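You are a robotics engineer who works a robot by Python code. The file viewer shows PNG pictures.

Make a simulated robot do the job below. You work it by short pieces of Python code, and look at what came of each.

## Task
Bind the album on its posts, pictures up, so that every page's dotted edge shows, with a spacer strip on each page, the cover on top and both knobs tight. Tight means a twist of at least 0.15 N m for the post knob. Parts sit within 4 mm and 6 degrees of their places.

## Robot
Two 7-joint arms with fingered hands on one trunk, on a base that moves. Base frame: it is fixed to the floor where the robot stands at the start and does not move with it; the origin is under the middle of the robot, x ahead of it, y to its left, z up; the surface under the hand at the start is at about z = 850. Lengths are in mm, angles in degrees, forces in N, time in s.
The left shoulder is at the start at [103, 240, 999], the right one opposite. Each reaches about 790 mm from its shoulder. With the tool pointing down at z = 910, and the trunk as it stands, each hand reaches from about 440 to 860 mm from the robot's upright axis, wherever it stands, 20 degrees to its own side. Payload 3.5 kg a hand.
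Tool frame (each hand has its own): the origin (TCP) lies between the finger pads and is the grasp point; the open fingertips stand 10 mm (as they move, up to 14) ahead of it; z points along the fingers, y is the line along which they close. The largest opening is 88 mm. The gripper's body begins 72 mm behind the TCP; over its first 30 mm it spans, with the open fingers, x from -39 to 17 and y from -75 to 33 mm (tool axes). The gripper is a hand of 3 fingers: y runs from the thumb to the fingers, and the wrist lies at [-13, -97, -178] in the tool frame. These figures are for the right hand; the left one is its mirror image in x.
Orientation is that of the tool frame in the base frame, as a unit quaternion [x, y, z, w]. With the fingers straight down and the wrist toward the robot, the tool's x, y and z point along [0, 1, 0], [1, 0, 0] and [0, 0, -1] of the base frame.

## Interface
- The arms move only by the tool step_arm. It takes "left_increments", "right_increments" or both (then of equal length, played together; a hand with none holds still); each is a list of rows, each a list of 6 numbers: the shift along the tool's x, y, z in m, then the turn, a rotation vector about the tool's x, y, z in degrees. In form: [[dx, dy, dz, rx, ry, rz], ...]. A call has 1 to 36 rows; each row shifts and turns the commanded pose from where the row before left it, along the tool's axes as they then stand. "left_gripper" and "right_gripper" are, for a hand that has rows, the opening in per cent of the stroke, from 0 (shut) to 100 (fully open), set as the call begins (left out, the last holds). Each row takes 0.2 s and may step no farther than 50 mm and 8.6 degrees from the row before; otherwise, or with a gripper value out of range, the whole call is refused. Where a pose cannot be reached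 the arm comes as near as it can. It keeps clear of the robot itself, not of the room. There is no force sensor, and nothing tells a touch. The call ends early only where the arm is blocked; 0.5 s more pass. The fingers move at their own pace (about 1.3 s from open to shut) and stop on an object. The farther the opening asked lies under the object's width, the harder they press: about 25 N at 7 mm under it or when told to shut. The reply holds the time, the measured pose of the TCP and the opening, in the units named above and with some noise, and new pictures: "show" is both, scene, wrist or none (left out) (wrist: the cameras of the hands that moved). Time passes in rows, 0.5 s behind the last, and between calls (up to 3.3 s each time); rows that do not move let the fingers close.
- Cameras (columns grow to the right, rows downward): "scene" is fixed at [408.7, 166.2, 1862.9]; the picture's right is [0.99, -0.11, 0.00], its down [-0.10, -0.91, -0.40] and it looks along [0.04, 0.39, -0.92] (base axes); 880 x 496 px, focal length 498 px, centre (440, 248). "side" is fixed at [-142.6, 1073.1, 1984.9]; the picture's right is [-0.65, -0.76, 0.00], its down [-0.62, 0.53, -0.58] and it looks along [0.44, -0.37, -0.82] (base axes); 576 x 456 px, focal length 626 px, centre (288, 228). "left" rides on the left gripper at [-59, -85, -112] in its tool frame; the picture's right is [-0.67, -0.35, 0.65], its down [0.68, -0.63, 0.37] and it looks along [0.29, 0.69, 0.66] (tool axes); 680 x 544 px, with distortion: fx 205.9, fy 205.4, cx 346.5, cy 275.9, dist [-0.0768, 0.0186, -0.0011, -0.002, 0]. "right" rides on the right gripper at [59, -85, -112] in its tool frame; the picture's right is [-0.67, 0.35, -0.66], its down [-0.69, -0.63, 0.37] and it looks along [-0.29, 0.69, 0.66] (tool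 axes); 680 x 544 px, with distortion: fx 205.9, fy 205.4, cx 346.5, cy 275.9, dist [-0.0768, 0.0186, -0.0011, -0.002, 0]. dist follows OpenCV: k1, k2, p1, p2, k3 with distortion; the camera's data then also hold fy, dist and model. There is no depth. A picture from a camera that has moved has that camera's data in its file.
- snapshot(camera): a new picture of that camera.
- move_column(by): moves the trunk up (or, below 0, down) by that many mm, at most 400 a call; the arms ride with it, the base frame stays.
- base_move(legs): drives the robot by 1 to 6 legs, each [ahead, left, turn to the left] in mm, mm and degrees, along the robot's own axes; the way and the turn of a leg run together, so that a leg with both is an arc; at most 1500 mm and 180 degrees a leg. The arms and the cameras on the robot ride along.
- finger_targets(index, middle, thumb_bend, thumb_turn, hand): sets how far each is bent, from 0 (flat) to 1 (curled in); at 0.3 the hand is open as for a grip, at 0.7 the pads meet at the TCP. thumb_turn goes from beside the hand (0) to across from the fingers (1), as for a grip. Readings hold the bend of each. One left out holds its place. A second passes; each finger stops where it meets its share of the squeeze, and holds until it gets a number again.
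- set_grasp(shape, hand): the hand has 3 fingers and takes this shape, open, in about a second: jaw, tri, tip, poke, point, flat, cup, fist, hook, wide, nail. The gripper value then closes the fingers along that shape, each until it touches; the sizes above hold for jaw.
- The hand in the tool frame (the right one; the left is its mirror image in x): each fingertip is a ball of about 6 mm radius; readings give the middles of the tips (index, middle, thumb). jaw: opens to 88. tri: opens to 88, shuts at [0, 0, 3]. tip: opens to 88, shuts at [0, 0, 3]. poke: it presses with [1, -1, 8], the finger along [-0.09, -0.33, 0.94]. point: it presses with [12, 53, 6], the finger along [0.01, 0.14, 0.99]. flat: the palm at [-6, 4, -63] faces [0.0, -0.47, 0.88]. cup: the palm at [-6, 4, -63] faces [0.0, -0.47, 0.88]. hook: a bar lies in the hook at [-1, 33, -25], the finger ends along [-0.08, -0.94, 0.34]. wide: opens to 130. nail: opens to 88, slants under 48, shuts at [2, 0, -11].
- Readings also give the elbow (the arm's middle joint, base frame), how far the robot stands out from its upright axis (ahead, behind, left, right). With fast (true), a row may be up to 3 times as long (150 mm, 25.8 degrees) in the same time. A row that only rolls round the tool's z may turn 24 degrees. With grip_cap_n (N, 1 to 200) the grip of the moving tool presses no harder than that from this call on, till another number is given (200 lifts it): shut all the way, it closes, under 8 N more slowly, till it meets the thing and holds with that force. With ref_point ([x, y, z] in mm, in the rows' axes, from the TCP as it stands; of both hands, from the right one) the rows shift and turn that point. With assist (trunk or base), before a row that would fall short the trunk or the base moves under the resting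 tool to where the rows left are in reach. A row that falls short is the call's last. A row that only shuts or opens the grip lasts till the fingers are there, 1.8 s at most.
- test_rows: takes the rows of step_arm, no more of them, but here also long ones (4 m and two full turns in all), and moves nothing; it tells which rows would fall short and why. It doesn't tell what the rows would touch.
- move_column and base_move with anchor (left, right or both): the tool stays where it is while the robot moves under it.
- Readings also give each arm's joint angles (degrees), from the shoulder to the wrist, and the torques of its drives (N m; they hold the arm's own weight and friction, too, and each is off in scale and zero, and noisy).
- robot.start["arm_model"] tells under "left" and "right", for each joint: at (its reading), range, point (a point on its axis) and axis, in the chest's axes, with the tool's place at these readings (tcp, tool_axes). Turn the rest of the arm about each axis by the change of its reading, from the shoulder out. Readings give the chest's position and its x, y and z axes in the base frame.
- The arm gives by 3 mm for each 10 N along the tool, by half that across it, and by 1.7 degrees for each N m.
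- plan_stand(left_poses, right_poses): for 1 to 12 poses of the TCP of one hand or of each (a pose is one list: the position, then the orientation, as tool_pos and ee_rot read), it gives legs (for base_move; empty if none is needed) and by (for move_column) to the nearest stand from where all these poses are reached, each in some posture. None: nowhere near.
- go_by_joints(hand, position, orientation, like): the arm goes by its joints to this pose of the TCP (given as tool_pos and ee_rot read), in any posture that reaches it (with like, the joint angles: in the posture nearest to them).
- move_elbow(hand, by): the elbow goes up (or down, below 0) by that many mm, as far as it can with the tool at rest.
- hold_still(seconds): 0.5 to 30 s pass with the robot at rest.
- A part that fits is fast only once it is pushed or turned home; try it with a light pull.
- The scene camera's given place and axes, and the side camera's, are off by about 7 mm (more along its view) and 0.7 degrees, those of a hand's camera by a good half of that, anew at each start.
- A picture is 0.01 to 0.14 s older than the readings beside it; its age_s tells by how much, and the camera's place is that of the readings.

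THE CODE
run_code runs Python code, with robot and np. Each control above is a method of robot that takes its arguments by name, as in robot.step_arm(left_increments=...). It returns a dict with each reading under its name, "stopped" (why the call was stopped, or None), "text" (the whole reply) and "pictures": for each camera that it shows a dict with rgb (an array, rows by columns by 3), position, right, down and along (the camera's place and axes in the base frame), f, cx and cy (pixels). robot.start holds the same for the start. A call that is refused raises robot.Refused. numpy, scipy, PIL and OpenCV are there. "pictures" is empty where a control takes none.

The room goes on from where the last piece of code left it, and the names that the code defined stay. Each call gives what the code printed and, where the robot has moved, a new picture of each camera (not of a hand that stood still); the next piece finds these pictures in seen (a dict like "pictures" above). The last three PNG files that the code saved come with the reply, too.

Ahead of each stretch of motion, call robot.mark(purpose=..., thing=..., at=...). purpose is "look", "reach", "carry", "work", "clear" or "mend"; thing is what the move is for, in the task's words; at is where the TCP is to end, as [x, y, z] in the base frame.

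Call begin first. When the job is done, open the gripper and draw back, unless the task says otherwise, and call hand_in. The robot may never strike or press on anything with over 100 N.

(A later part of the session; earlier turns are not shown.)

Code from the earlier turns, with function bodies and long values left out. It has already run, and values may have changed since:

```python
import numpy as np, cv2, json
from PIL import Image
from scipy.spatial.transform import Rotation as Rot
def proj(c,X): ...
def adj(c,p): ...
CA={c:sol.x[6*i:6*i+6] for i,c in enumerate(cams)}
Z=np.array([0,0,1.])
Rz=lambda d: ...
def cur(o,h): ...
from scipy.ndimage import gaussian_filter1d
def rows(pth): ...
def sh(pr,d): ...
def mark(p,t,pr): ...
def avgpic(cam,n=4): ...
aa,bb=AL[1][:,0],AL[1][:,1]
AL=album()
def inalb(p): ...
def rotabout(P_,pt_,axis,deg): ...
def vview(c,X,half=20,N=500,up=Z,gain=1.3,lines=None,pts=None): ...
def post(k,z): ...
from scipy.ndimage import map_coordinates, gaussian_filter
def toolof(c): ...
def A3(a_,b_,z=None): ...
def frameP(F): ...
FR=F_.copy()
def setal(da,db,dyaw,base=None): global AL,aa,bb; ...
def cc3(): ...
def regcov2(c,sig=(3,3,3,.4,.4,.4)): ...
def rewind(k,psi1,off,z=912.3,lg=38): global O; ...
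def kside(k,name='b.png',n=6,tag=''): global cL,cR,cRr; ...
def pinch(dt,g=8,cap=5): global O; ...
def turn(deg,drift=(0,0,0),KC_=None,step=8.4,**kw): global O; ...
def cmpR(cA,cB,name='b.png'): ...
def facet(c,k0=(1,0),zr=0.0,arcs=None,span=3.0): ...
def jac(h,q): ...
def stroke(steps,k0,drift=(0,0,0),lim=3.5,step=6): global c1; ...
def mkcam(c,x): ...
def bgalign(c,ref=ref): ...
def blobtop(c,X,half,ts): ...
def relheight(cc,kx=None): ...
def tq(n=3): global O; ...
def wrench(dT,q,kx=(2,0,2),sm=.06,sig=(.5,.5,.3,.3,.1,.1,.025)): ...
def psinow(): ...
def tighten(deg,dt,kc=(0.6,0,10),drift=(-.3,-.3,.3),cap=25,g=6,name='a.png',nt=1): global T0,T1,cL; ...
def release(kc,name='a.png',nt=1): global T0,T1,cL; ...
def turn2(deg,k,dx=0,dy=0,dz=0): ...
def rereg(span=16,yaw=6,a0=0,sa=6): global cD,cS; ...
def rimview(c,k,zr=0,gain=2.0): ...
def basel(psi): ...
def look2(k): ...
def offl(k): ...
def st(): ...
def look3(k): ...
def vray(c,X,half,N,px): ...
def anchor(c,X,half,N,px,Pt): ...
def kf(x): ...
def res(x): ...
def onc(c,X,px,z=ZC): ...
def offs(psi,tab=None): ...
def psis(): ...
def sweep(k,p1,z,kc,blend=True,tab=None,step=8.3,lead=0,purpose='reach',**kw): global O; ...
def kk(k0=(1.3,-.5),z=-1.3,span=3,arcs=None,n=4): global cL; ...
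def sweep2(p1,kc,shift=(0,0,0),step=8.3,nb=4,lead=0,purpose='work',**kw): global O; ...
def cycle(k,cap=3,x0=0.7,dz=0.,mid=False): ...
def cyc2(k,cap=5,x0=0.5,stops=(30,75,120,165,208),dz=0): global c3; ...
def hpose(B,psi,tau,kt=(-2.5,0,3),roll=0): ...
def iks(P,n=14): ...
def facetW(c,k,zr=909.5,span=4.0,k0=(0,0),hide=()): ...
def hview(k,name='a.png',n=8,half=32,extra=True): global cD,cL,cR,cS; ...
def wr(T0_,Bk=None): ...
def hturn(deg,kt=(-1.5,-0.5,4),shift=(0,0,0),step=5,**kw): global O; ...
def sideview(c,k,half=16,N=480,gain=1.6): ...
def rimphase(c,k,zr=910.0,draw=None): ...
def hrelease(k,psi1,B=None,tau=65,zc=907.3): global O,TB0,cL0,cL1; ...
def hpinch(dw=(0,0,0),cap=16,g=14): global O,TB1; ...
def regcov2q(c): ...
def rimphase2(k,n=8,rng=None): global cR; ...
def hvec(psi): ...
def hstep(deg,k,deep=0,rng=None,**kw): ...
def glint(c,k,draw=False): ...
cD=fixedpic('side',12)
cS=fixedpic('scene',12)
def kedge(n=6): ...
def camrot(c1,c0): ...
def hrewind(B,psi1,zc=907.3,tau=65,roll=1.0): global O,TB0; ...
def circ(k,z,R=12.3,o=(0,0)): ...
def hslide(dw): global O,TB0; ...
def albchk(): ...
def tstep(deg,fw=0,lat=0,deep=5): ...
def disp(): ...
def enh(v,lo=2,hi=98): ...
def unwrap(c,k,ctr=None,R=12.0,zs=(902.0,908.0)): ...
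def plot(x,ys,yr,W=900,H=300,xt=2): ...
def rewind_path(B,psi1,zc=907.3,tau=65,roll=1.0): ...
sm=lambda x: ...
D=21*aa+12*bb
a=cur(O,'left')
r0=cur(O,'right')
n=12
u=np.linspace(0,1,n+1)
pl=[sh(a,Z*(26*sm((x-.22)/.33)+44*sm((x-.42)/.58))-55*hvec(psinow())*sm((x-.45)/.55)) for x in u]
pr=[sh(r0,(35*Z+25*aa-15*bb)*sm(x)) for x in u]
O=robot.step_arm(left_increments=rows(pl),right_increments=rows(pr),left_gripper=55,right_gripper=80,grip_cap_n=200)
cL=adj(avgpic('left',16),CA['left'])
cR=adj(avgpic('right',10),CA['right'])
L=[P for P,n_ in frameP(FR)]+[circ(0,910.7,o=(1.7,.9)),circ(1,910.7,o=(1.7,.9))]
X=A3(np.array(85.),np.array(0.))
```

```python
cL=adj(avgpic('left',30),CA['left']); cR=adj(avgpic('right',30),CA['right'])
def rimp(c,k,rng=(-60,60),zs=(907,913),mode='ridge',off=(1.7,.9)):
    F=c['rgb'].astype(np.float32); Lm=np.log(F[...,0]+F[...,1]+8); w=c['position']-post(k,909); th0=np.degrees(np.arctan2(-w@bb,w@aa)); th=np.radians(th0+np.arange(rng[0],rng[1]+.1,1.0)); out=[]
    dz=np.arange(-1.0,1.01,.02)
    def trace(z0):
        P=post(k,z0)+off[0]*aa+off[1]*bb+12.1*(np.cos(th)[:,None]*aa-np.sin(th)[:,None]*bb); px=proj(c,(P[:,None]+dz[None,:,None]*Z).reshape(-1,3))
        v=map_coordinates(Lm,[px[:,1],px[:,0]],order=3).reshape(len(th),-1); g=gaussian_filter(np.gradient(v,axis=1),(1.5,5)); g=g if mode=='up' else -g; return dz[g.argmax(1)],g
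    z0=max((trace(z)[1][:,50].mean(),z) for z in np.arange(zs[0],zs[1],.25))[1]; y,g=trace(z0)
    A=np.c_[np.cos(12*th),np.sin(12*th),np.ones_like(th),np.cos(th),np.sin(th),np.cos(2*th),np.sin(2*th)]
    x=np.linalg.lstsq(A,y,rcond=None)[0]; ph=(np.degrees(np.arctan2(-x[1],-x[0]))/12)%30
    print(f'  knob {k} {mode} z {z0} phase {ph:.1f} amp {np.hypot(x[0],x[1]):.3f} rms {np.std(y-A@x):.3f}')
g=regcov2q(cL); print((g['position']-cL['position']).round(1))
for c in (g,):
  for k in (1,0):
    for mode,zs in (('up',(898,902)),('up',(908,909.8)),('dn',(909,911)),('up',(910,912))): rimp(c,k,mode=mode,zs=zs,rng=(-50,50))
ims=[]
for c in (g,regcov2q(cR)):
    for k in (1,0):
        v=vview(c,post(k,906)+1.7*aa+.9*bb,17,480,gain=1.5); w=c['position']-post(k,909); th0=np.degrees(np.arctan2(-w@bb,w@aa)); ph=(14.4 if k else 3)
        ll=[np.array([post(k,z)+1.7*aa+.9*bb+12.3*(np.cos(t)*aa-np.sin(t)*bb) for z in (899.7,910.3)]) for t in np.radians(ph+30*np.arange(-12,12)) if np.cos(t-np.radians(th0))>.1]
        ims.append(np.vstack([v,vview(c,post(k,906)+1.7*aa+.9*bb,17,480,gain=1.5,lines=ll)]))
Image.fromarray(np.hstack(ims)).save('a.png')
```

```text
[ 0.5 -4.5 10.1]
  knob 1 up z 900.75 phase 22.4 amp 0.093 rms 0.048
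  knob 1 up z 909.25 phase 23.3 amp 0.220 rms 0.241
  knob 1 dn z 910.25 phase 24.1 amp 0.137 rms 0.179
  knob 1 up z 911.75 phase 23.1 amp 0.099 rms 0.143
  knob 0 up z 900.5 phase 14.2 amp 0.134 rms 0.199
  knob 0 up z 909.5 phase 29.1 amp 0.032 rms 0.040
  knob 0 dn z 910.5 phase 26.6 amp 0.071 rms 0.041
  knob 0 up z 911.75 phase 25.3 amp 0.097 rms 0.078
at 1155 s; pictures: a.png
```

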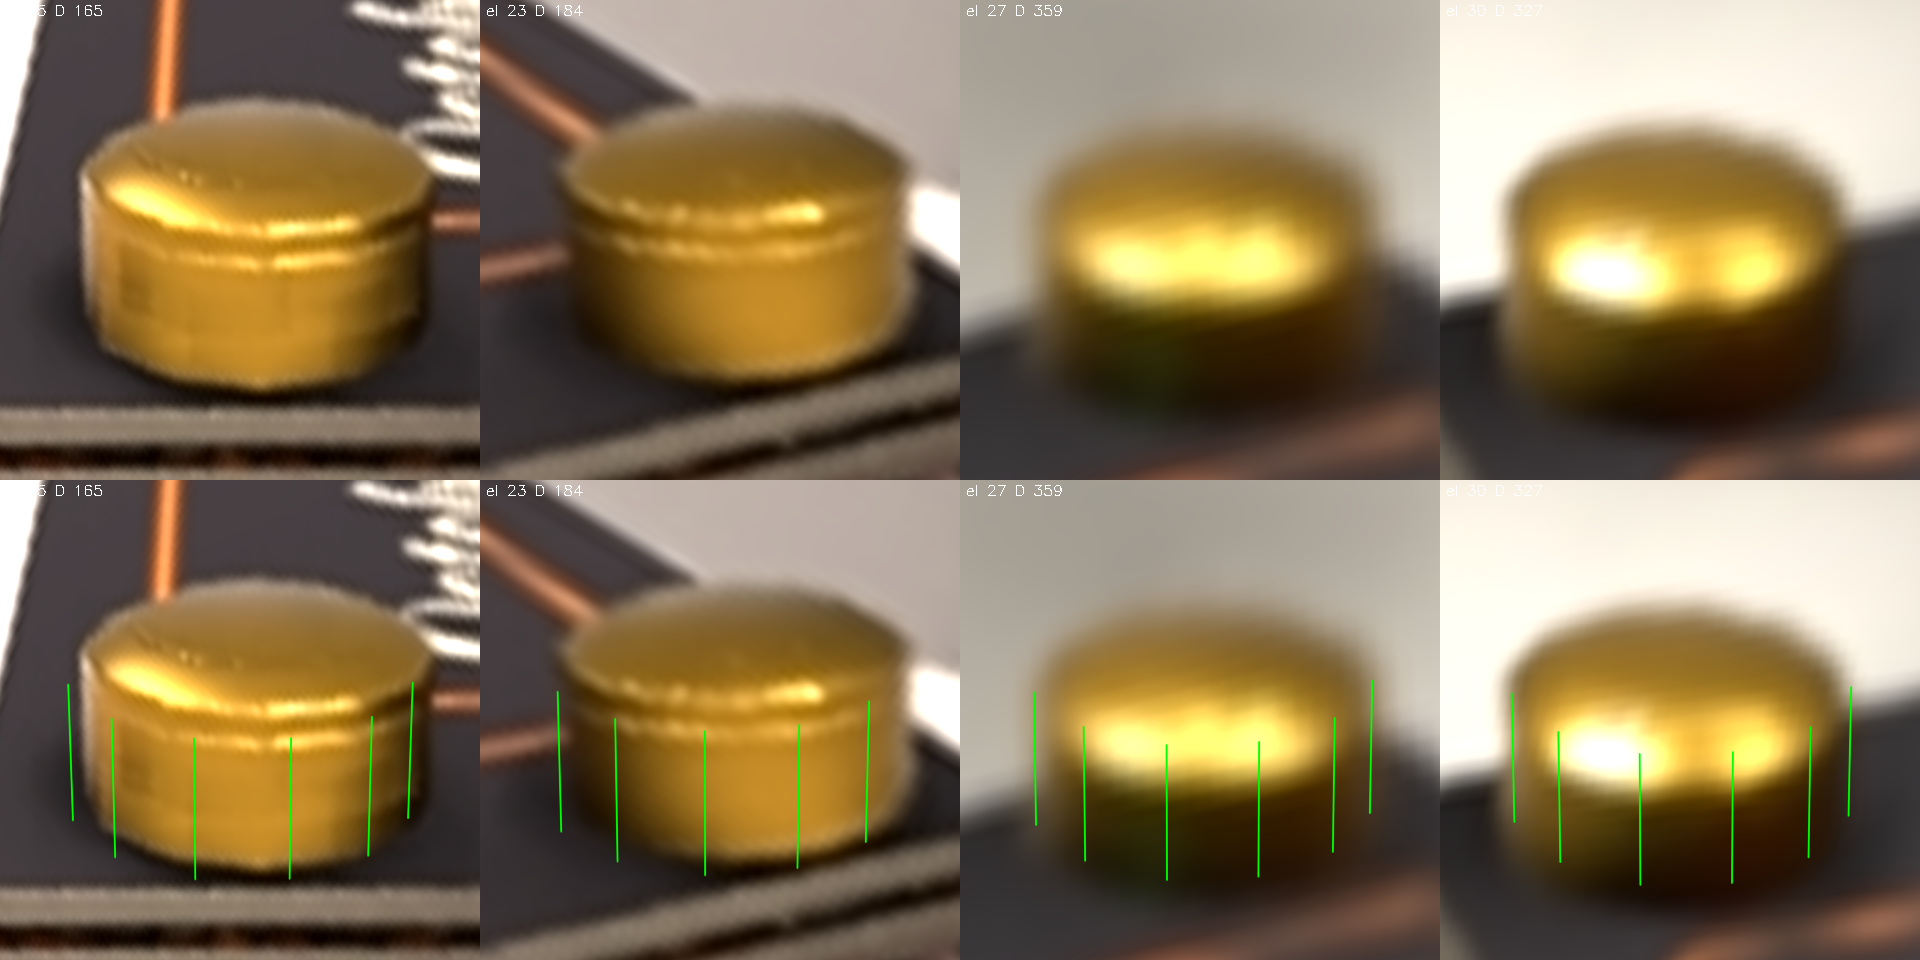

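```python
cLA0=cL; ALA0=AL
t=cur(O,'right'); print(inalb(t[0]),(AL[1].T@t[1]).round(2))
def camat(c,P):
    t=toolof(c); R=P[1]@t[1].T; return dict(c,position=P[0]+R@(c['position']-t[0]),right=R@c['right'],down=R@c['down'],along=R@c['along'])
def rseat(a_,b_,yaw,z=866.5):
    return np.r_[(AL[0]+a_*aa+b_*bb)[:2],z],Rz(-6.4-yaw)@t[1]
for b_,yaw,k in ((-4,0,0),(14,0,1),(34,0,1),(34,8,1),(34,14,1),(34,18,1),(28,20,1)):
    P=rseat(182,b_,yaw); c=camat(cR,P); w=c['position']-post(k,909); th0=np.arctan2(-w@bb,w@aa); Q=lambda d,z=910.3:post(k,z)+1.7*aa+.9*bb+12.1*(np.cos(th0+np.radians(d))*aa-np.sin(th0+np.radians(d))*bb)
    px=proj(c,np.array([Q(-50),Q(0),Q(25),Q(5),Q(0,911.3)])); e=px[3]-px[1]; v=px[4]-px[1]; res=abs(e[0]*v[1]-e[1]*v[0])/np.linalg.norm(e)
    print(b_,yaw,k,px[:3].round(0).tolist(),'px/mm along',(np.linalg.norm(e)/1.056).round(2),'across',res.round(2),'el',np.degrees(np.arcsin(w[2]/np.linalg.norm(w))).round(0),'th0',np.degrees(th0).round(0),[inalb(P[0]+P[1]@np.array(p)) for p in ([5,16,3],[-8.6,16,3.3],[0,-17,2.4])])
```

```text
[259.1, -38.8, 963.9] [[-0.93 -0.23 -0.28]
 [-0.24  0.97 -0.  ]
 [ 0.27  0.06 -0.96]]
-4 0 0 [[234.0, 426.0], [233.0, 437.0], [232.0, 443.0]] px/mm along 1.2 across 1.07 el 8.0 th0 9.0 [[174.4, 11.2, 866.0], [187.3, 13.1, 862.0], [183.4, -20.8, 863.1]]
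14 0 1 [[238.0, 369.0], [238.0, 377.0], [237.0, 382.0]] px/mm along 0.92 across 0.9 el 8.0 th0 20.0 [[174.4, 29.2, 866.0], [187.3, 31.1, 862.0], [183.4, -2.8, 863.1]]
34 0 1 [[237.0, 386.0], [236.0, 394.0], [236.0, 400.0]] px/mm along 0.99 across 0.95 el 8.0 th0 17.0 [[174.4, 49.2, 866.0], [187.3, 51.1, 862.0], [183.4, 17.2, 863.1]]
34 8 1 [[235.0, 409.0], [235.0, 418.0], [234.0, 424.0]] px/mm along 1.11 across 1.02 el 8.0 th0 20.0 [[176.6, 50.2, 866.0], [189.6, 50.2, 862.0], [181.1, 17.2, 863.1]]
34 14 1 [[234.0, 427.0], [234.0, 438.0], [233.0, 444.0]] px/mm along 1.22 across 1.09 el 8.0 th0 22.0 [[178.3, 50.6, 866.0], [191.3, 49.3, 862.0], [179.3, 17.4, 863.1]]
34 18 1 [[233.0, 441.0], [233.0, 452.0], [232.0, 459.0]] px/mm along 1.32 across 1.15 el 8.0 th0 24.0 [[179.5, 50.8, 866.0], [192.3, 48.6, 862.0], [178.2, 17.6, 863.1]]
28 20 1 [[233.0, 441.0], [233.0, 453.0], [232.0, 459.0]] px/mm along 1.33 across 1.15 el 8.0 th0 26.0 [[180.1, 44.9, 866.0], [192.8, 42.3, 862.0], [177.6, 11.8, 863.1]]
at 1155 s; pictures: none, as the robot has not moved
```

```python
def camat(c,P):
    R=P[1]@t[1].T; return dict(c,position=P[0]+R@(c['position']-t[0]),right=R@c['right'],down=R@c['down'],along=R@c['along'])
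for b_,yaw,k in ((-4,0,0),(14,0,1),(34,0,1),(34,8,1),(34,12,1),(34,16,1),(28,18,1)):
    P=rseat(182,b_,yaw); c=camat(cR,P); w=c['position']-post(k,909); th0=np.arctan2(-w@bb,w@aa); Q=lambda d,z=910.3:post(k,z)+1.7*aa+.9*bb+12.1*(np.cos(th0+np.radians(d))*aa-np.sin(th0+np.radians(d))*bb)
    px=proj(c,np.array([Q(-50),Q(0),Q(25),Q(5),Q(0,911.3)])); e=px[3]-px[1]; v=px[4]-px[1]; res=abs(e[0]*v[1]-e[1]*v[0])/np.linalg.norm(e)
    print(b_,yaw,k,px[:3].round(0).tolist(),'px/mm along',(np.linalg.norm(e)/1.056).round(2),'across',res.round(2),'el',np.degrees(np.arcsin(w[2]/np.linalg.norm(w))).round(0),'th0',np.degrees(th0).round(0))
# careful phase of both knobs from the present left picture, centre fitted on the outline
def lphase(c,k,show=False):
    X=post(k,905)+1.7*aa+.9*bb; w=c['position']-X; w[2]=0; w/=np.linalg.norm(w); r=np.cross(Z,w); s=np.arange(-17,17.01,.05); F=c['rgb'].astype(np.float32); Y=(F[...,0]-F[...,2])/(F.sum(-1)+30)
    zz=np.arange(903,909,.25); P=X+s[:,None,None]*r+(zz-905)[None,:,None]*Z; px=proj(c,P.reshape(-1,3)); v=map_coordinates(Y,[px[:,1],px[:,0]],order=1).reshape(len(s),-1); v=np.median(v,1); g=gaussian_filter1d(np.gradient(v),4)
    l=s[s<-8][g[s<-8].argmax()]; rr=s[s>8][g[s>8].argmin()]; o=(l+rr)/2; off=np.array([1.7,.9])+o*np.array([r@aa,r@bb]); print('knob',k,'outline',round(l,2),round(rr,2))
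    for mode,zs in (('up',(897.5,902)),('up',(907.5,909.8)),('dn',(908.5,911)),('up',(910,912))): rimp(c,k,mode=mode,zs=zs,rng=(-45,45),off=off)
for k in (1,0): lphase(cL,k)
```

```text
-4 0 0 [[92.0, 94.0], [60.0, 88.0], [35.0, 79.0]] px/mm along 4.66 across 2.33 el 22.0 th0 19.0
14 0 1 [[205.0, 109.0], [189.0, 106.0], [180.0, 102.0]] px/mm along 1.88 across 1.49 el 20.0 th0 36.0
34 0 1 [[178.0, 106.0], [160.0, 103.0], [148.0, 99.0]] px/mm along 2.27 across 1.67 el 20.0 th0 31.0
34 8 1 [[134.0, 101.0], [110.0, 98.0], [94.0, 92.0]] px/mm along 3.2 across 1.99 el 22.0 th0 32.0
34 12 1 [[108.0, 99.0], [79.0, 95.0], [57.0, 87.0]] px/mm along 4.05 across 2.21 el 22.0 th0 33.0
34 16 1 [[77.0, 96.0], [40.0, 91.0], [10.0, 80.0]] px/mm along 5.43 across 2.5 el 23.0 th0 33.0
28 18 1 [[75.0, 96.0], [38.0, 90.0], [8.0, 79.0]] px/mm along 5.51 across 2.52 el 23.0 th0 35.0
knob 1 outline -8.8 15.45
  knob 1 up z 898.25 phase 0.8 amp 0.116 rms 0.034
  knob 1 up z 909.5 phase 1.6 amp 0.075 rms 0.053
  knob 1 dn z 910.5 phase 12.1 amp 0.089 rms 0.117
  knob 1 up z 910.0 phase 1.6 amp 0.075 rms 0.053
knob 0 outline -8.3 14.95
  knob 0 up z 898.75 phase 26.7 amp 0.061 rms 0.075
  knob 0 up z 909.75 phase 0.4 amp 0.125 rms 0.063
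  knob 0 dn z 908.5 phase 2.9 amp 0.088 rms 0.027
  knob 0 up z 910.0 phase 0.4 amp 0.125 rms 0.063
at 1155 s; pictures: none, as the robot has not moved
```

```python
KA=post(1,907)+1.7*aa+0.0*bb; PS=75
E=hpose(np.r_[(KA+1.0*hvec(PS))[:2],907.3],PS,65,kt=(0,0,3.0),roll=1.0); S=rseat(181.5,34,12)
print(robot.plan_stand(left_poses=[list(map(float,np.r_[p[0],Rot.from_matrix(p[1]).as_quat()])) for p in (E,rotabout(E,KA,-Z,30))],right_poses=[list(map(float,np.r_[S[0],Rot.from_matrix(S[1]).as_quat()]))])['text'][:200])
def arc(A,B,n,zlead=0.0):
    Rv=Rot.from_matrix(B[1]@A[1].T).as_rotvec(); d=B[0]-A[0]; out=[]
    for x in np.linspace(0,1,n+1):
        f=sm(x/(1-zlead)); out.append((A[0]+d*[f,f,sm(x)],Rot.from_rotvec(Rv*f).as_matrix()@A[1]))
    return out
pl=arc(cur(O,'left'),sh(E,17*Z),10,.2); pr=arc(cur(O,'right'),sh(S,11*Z),10,.25)
ext=[E]+[rotabout(E,KA,-Z,d) for d in (8,16,24,30,34)]
print(robot.test_rows(left_increments=rows(pl+ext),right_increments=rows(pr+[S]*6))['text'][:400])
for p in pr[5:]: print(inalb(p[0]))
```

```text
legs: [[75.0, 0.0, 0.0]]
by: 0.0
every row is in reach
left fingertips at the last pose, as now bent (base frame): [[264.0, 893.0, 907.0], [302.0, 921.0, 932.0], [323.0, 881.0, 908.0]]
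right fingertips at the last pose, as now bent (base frame): [[354.0, 717.0, 869.0], [356.0, 704.0, 865.0], [272.0, 706.0, 864.0]]
[201.6, 15.1, 920.7]
[189.6, 26.4, 907.9]
[182.5, 33.1, 896.2]
[181.5, 34.0, 886.5]
[181.5, 34.0, 879.9]
[181.5, 34.0, 877.5]
at 1155 s; pictures: scene, side
```

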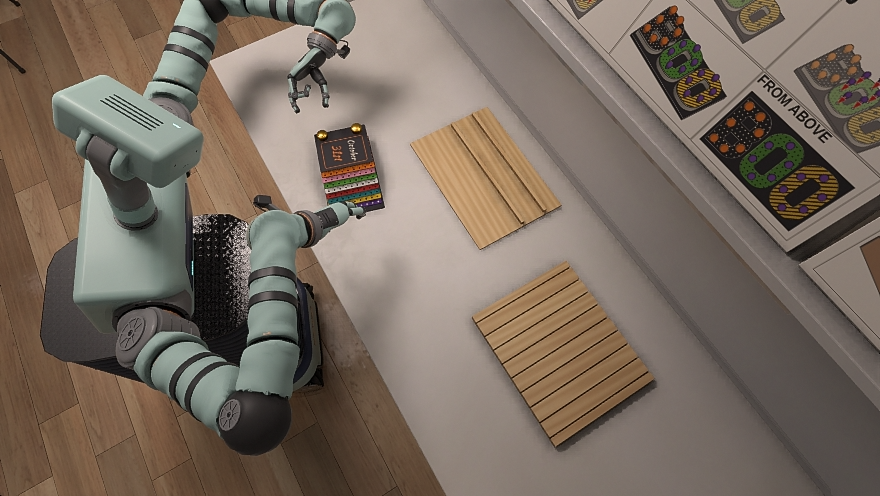

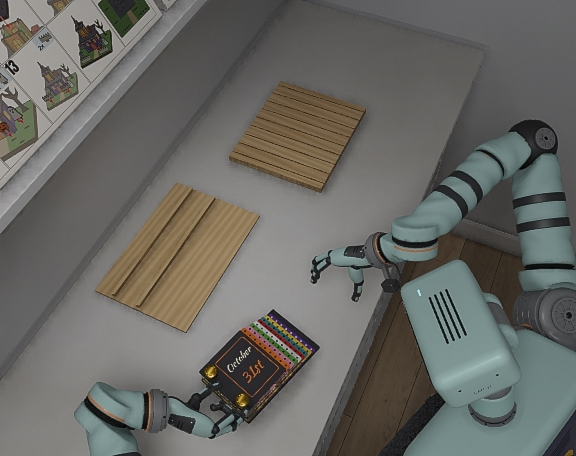

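```python
mark('reach','knob',pl[-1]); O=robot.step_arm(left_increments=rows(pl),right_increments=rows(pr),left_gripper=42,right_gripper=22); print(O['stopped']); st()
t2=cur(O,'right'); print(inalb(t2[0]),[inalb(t2[0]+t2[1]@np.array(p)) for p in O['right_fingertips']]); TR0=np.array(O['right_joint torques'])
for i in range(2): rimphase2(1,n=12,rng=(-55,25))
hview(1,'a.png'); lphase(cL,1)
X=A3(np.array(182.),np.array(34.)); X[2]=858
Image.fromarray(np.hstack([vview(c,X,55,640,gain=1.6) for c in (cS,cD,cR)])).save('b.png')
```

```text
None
1156.9 [[-0.1, 24.0, 4.0], [7.2, -3.3, -39.7], [0.3, -25.2, 2.1]] [0.53, 0.93, 0.52, 1.0] 38.2 [10.43, 6.18, 6.23, -0.19, 0.45, 0.23, 0.11] [0.3, 40.2, 925.2]
[181.3, 34.5, 880.3] [[176.4, 50.3, 879.2], [190.6, 50.3, 875.2], [179.1, 18.9, 876.9]]
  rim phase 20.9 amp 0.000 rms 0.000 z 911.75 over 81
  rim phase 27.0 amp 0.000 rms 0.000 z 911.75 over 81
  tips [[10.6, 19.7, 924.3], [-3.2, 66.9, 926.7]] mid [3.7, 43.3, 925.5]
knob 1 outline -10.4 12.0
  knob 1 up z 900.25 phase 26.6 amp 0.012 rms 0.022
  knob 1 up z 908.75 phase 19.3 amp 0.016 rms 0.045
  knob 1 dn z 909.75 phase 10.7 amp 0.007 rms 0.020
  knob 1 up z 910.75 phase 19.7 amp 0.054 rms 0.032
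at 1157 s; pictures: scene, right, left, side, a.png, b.png
```

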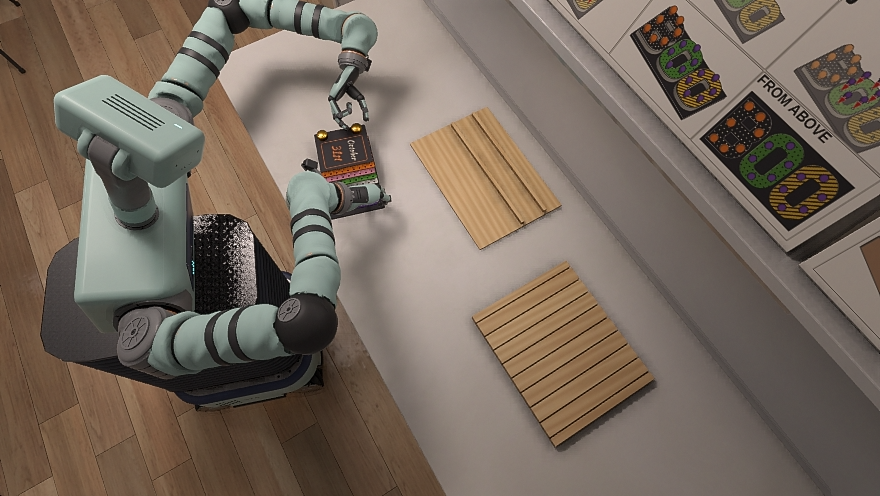

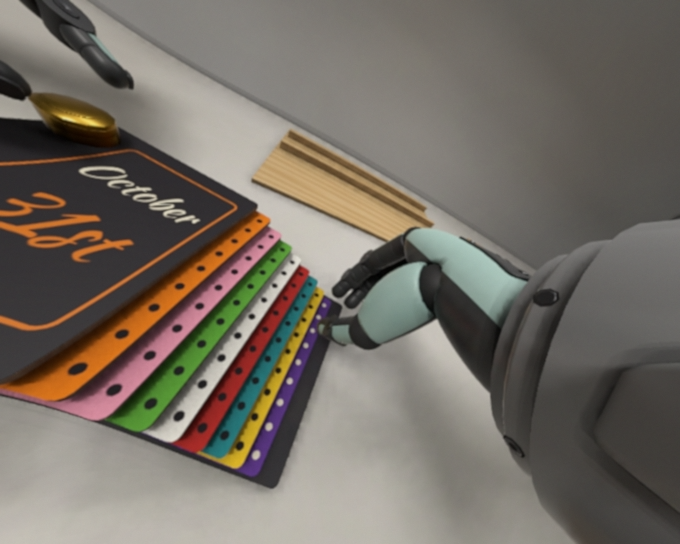

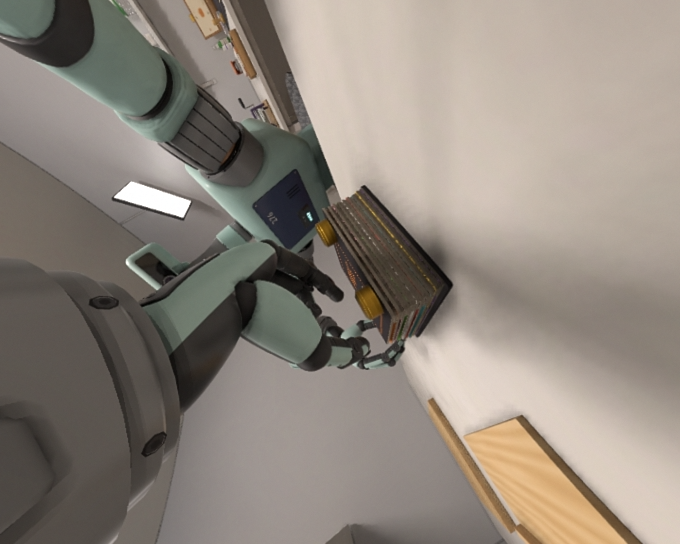

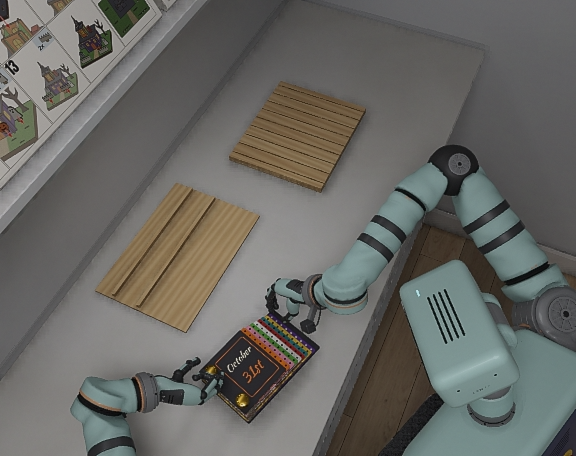

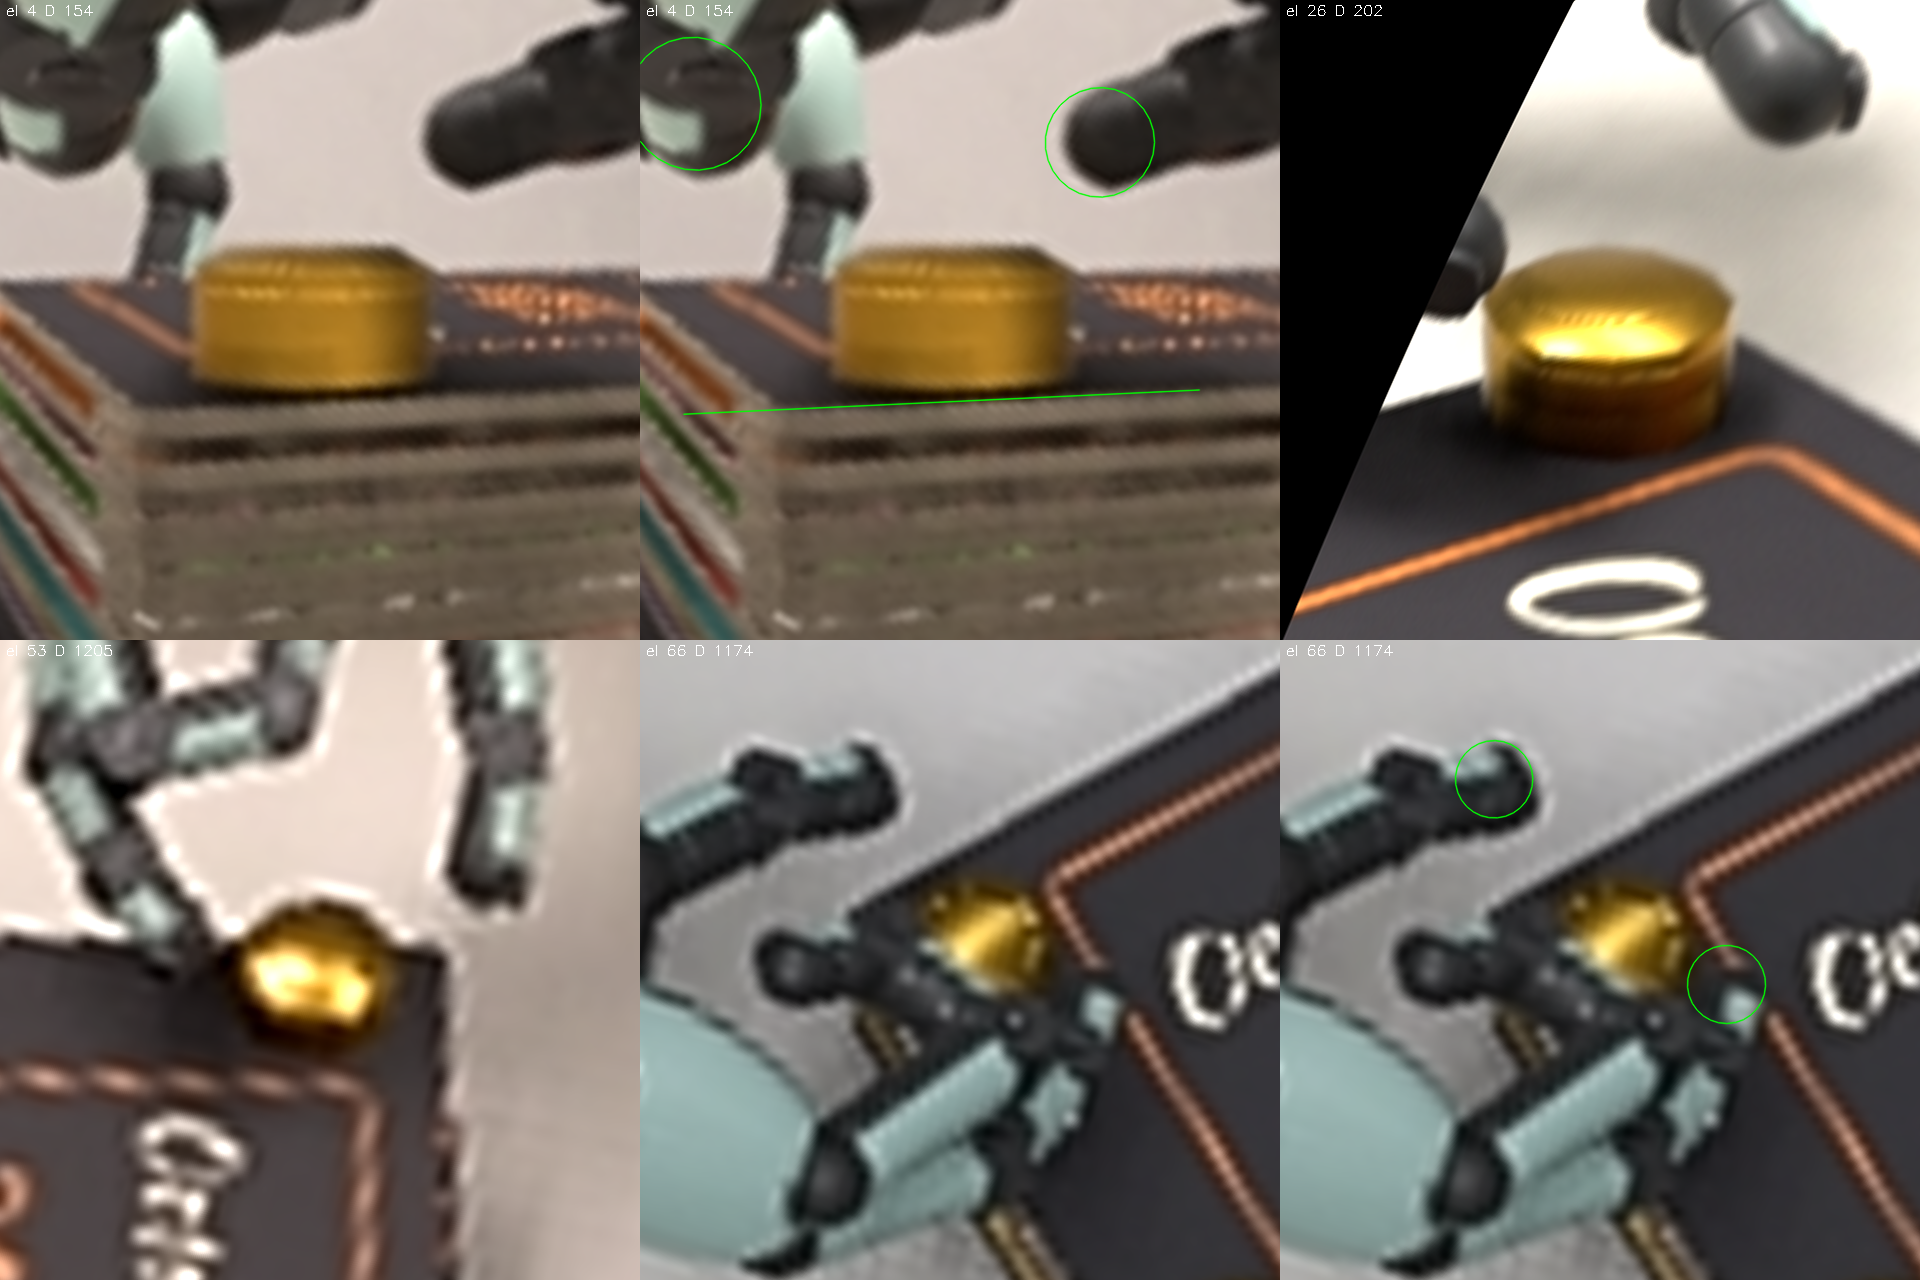

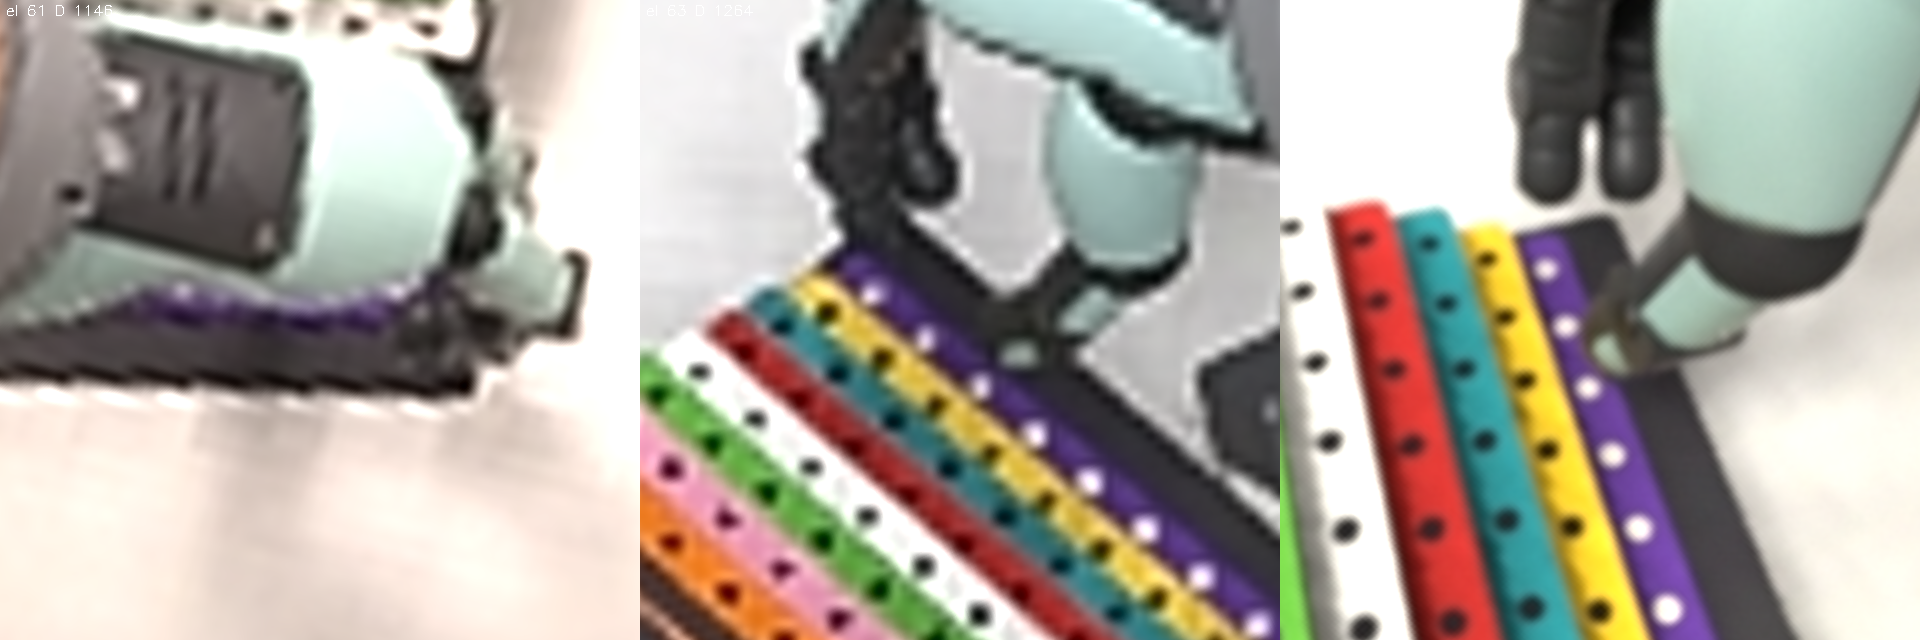

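```python
def rphase(k=1,n=12,rng=(-48,22),name=None,c=None):
    global cR
    if c is None: c=cR=adj(avgpic('right',n),CA['right'])
    X=post(k,905)+1.7*aa+.9*bb; w=c['position']-X; w[2]=0; w/=np.linalg.norm(w); r=np.cross(Z,w); s=np.arange(5,19.01,.05); F=c['rgb'].astype(np.float32); Y=(F[...,0]-F[...,2])/(F.sum(-1)+30)
    zz=np.arange(905,910,.25); P=X+s[:,None,None]*r+(zz-905)[None,:,None]*Z; px=proj(c,P.reshape(-1,3)); v=np.median(map_coordinates(Y,[px[:,1],px[:,0]],order=1).reshape(len(s),-1),1); g=gaussian_filter1d(np.gradient(v),5)
    rr=s[g.argmin()]; off=np.array([1.7,.9])+(rr-11.8)*np.array([r@aa,r@bb]); print('  right outline',round(rr,2))
    for mode,zs in (('up',(909,912.5)),('dn',(908,911))): rimp(c,k,mode=mode,zs=zs,rng=rng,off=off)
    im=vview(c,post(k,906)+off[0]*aa+off[1]*bb,16,600,gain=1.7)
    if name: Image.fromarray(im).save(name)
    return im
im0=rphase()
a=cur(O,'left'); r0=cur(O,'right'); u=np.linspace(0,1,7)
pl=[sh(a,(2.3*a[1][:,1]+0.3*hvec(PS))*sm(x*2)-17.6*Z*sm(x)) for x in u]; pr=[sh(r0,(-1.2*aa-3*bb)*sm(x*2.5)-22.5*Z*sm(x)) for x in u]
mark('reach','knob',pl[-1]); O=robot.step_arm(left_increments=rows(pl),right_increments=rows(pr)); print(O['stopped']); st(); TB0=np.array(O['left_joint torques'])
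t2=cur(O,'right'); print(inalb(t2[0]),[inalb(t2[0]+t2[1]@np.array(p)) for p in O['right_fingertips']])
J=jac('right',O['right_joint angles']); print(np.linalg.lstsq(J[:3].T,np.array(O['right_joint torques'])-TR0,rcond=None)[0].round(1))
im1=rphase(); hview(1,'a.png'); print(kedge()[0],psinow())
X=A3(np.array(182.),np.array(34.)); X[2]=858
Image.fromarray(np.hstack([im0,im1,vview(cR,X,55,600,gain=1.6)])).save('b.png')
```

```text
right outline 10.8
  knob 1 up z 909.0 phase 26.8 amp 0.032 rms 0.024
  knob 1 dn z 910.75 phase 23.9 amp 0.364 rms 0.265
None
1159.3 [[-0.1, 24.0, 4.0], [7.2, -3.3, -39.7], [0.3, -25.2, 2.1]] [0.53, 0.93, 0.52, 1.0] 38.2 [10.37, 5.98, 6.48, -0.43, 0.4, 0.27, 0.1] [-0.4, 39.0, 908.6]
[179.8, 29.9, 866.3] [[175.0, 45.8, 865.1], [189.1, 45.7, 861.1], [176.7, 15.7, 863.6]]
[ 3.4  2.7 28.4]
  right outline 13.5
  knob 1 up z 909.0 phase 6.0 amp 0.037 rms 0.029
  knob 1 dn z 910.75 phase 26.6 amp 0.348 rms 0.281
  tips [[10.6, 16.9, 906.1], [-3.2, 64.1, 908.5]] mid [3.7, 40.5, 907.3]
10.85 75.4381461121291
at 1159 s; pictures: scene, right, left, side, a.png, b.png
```

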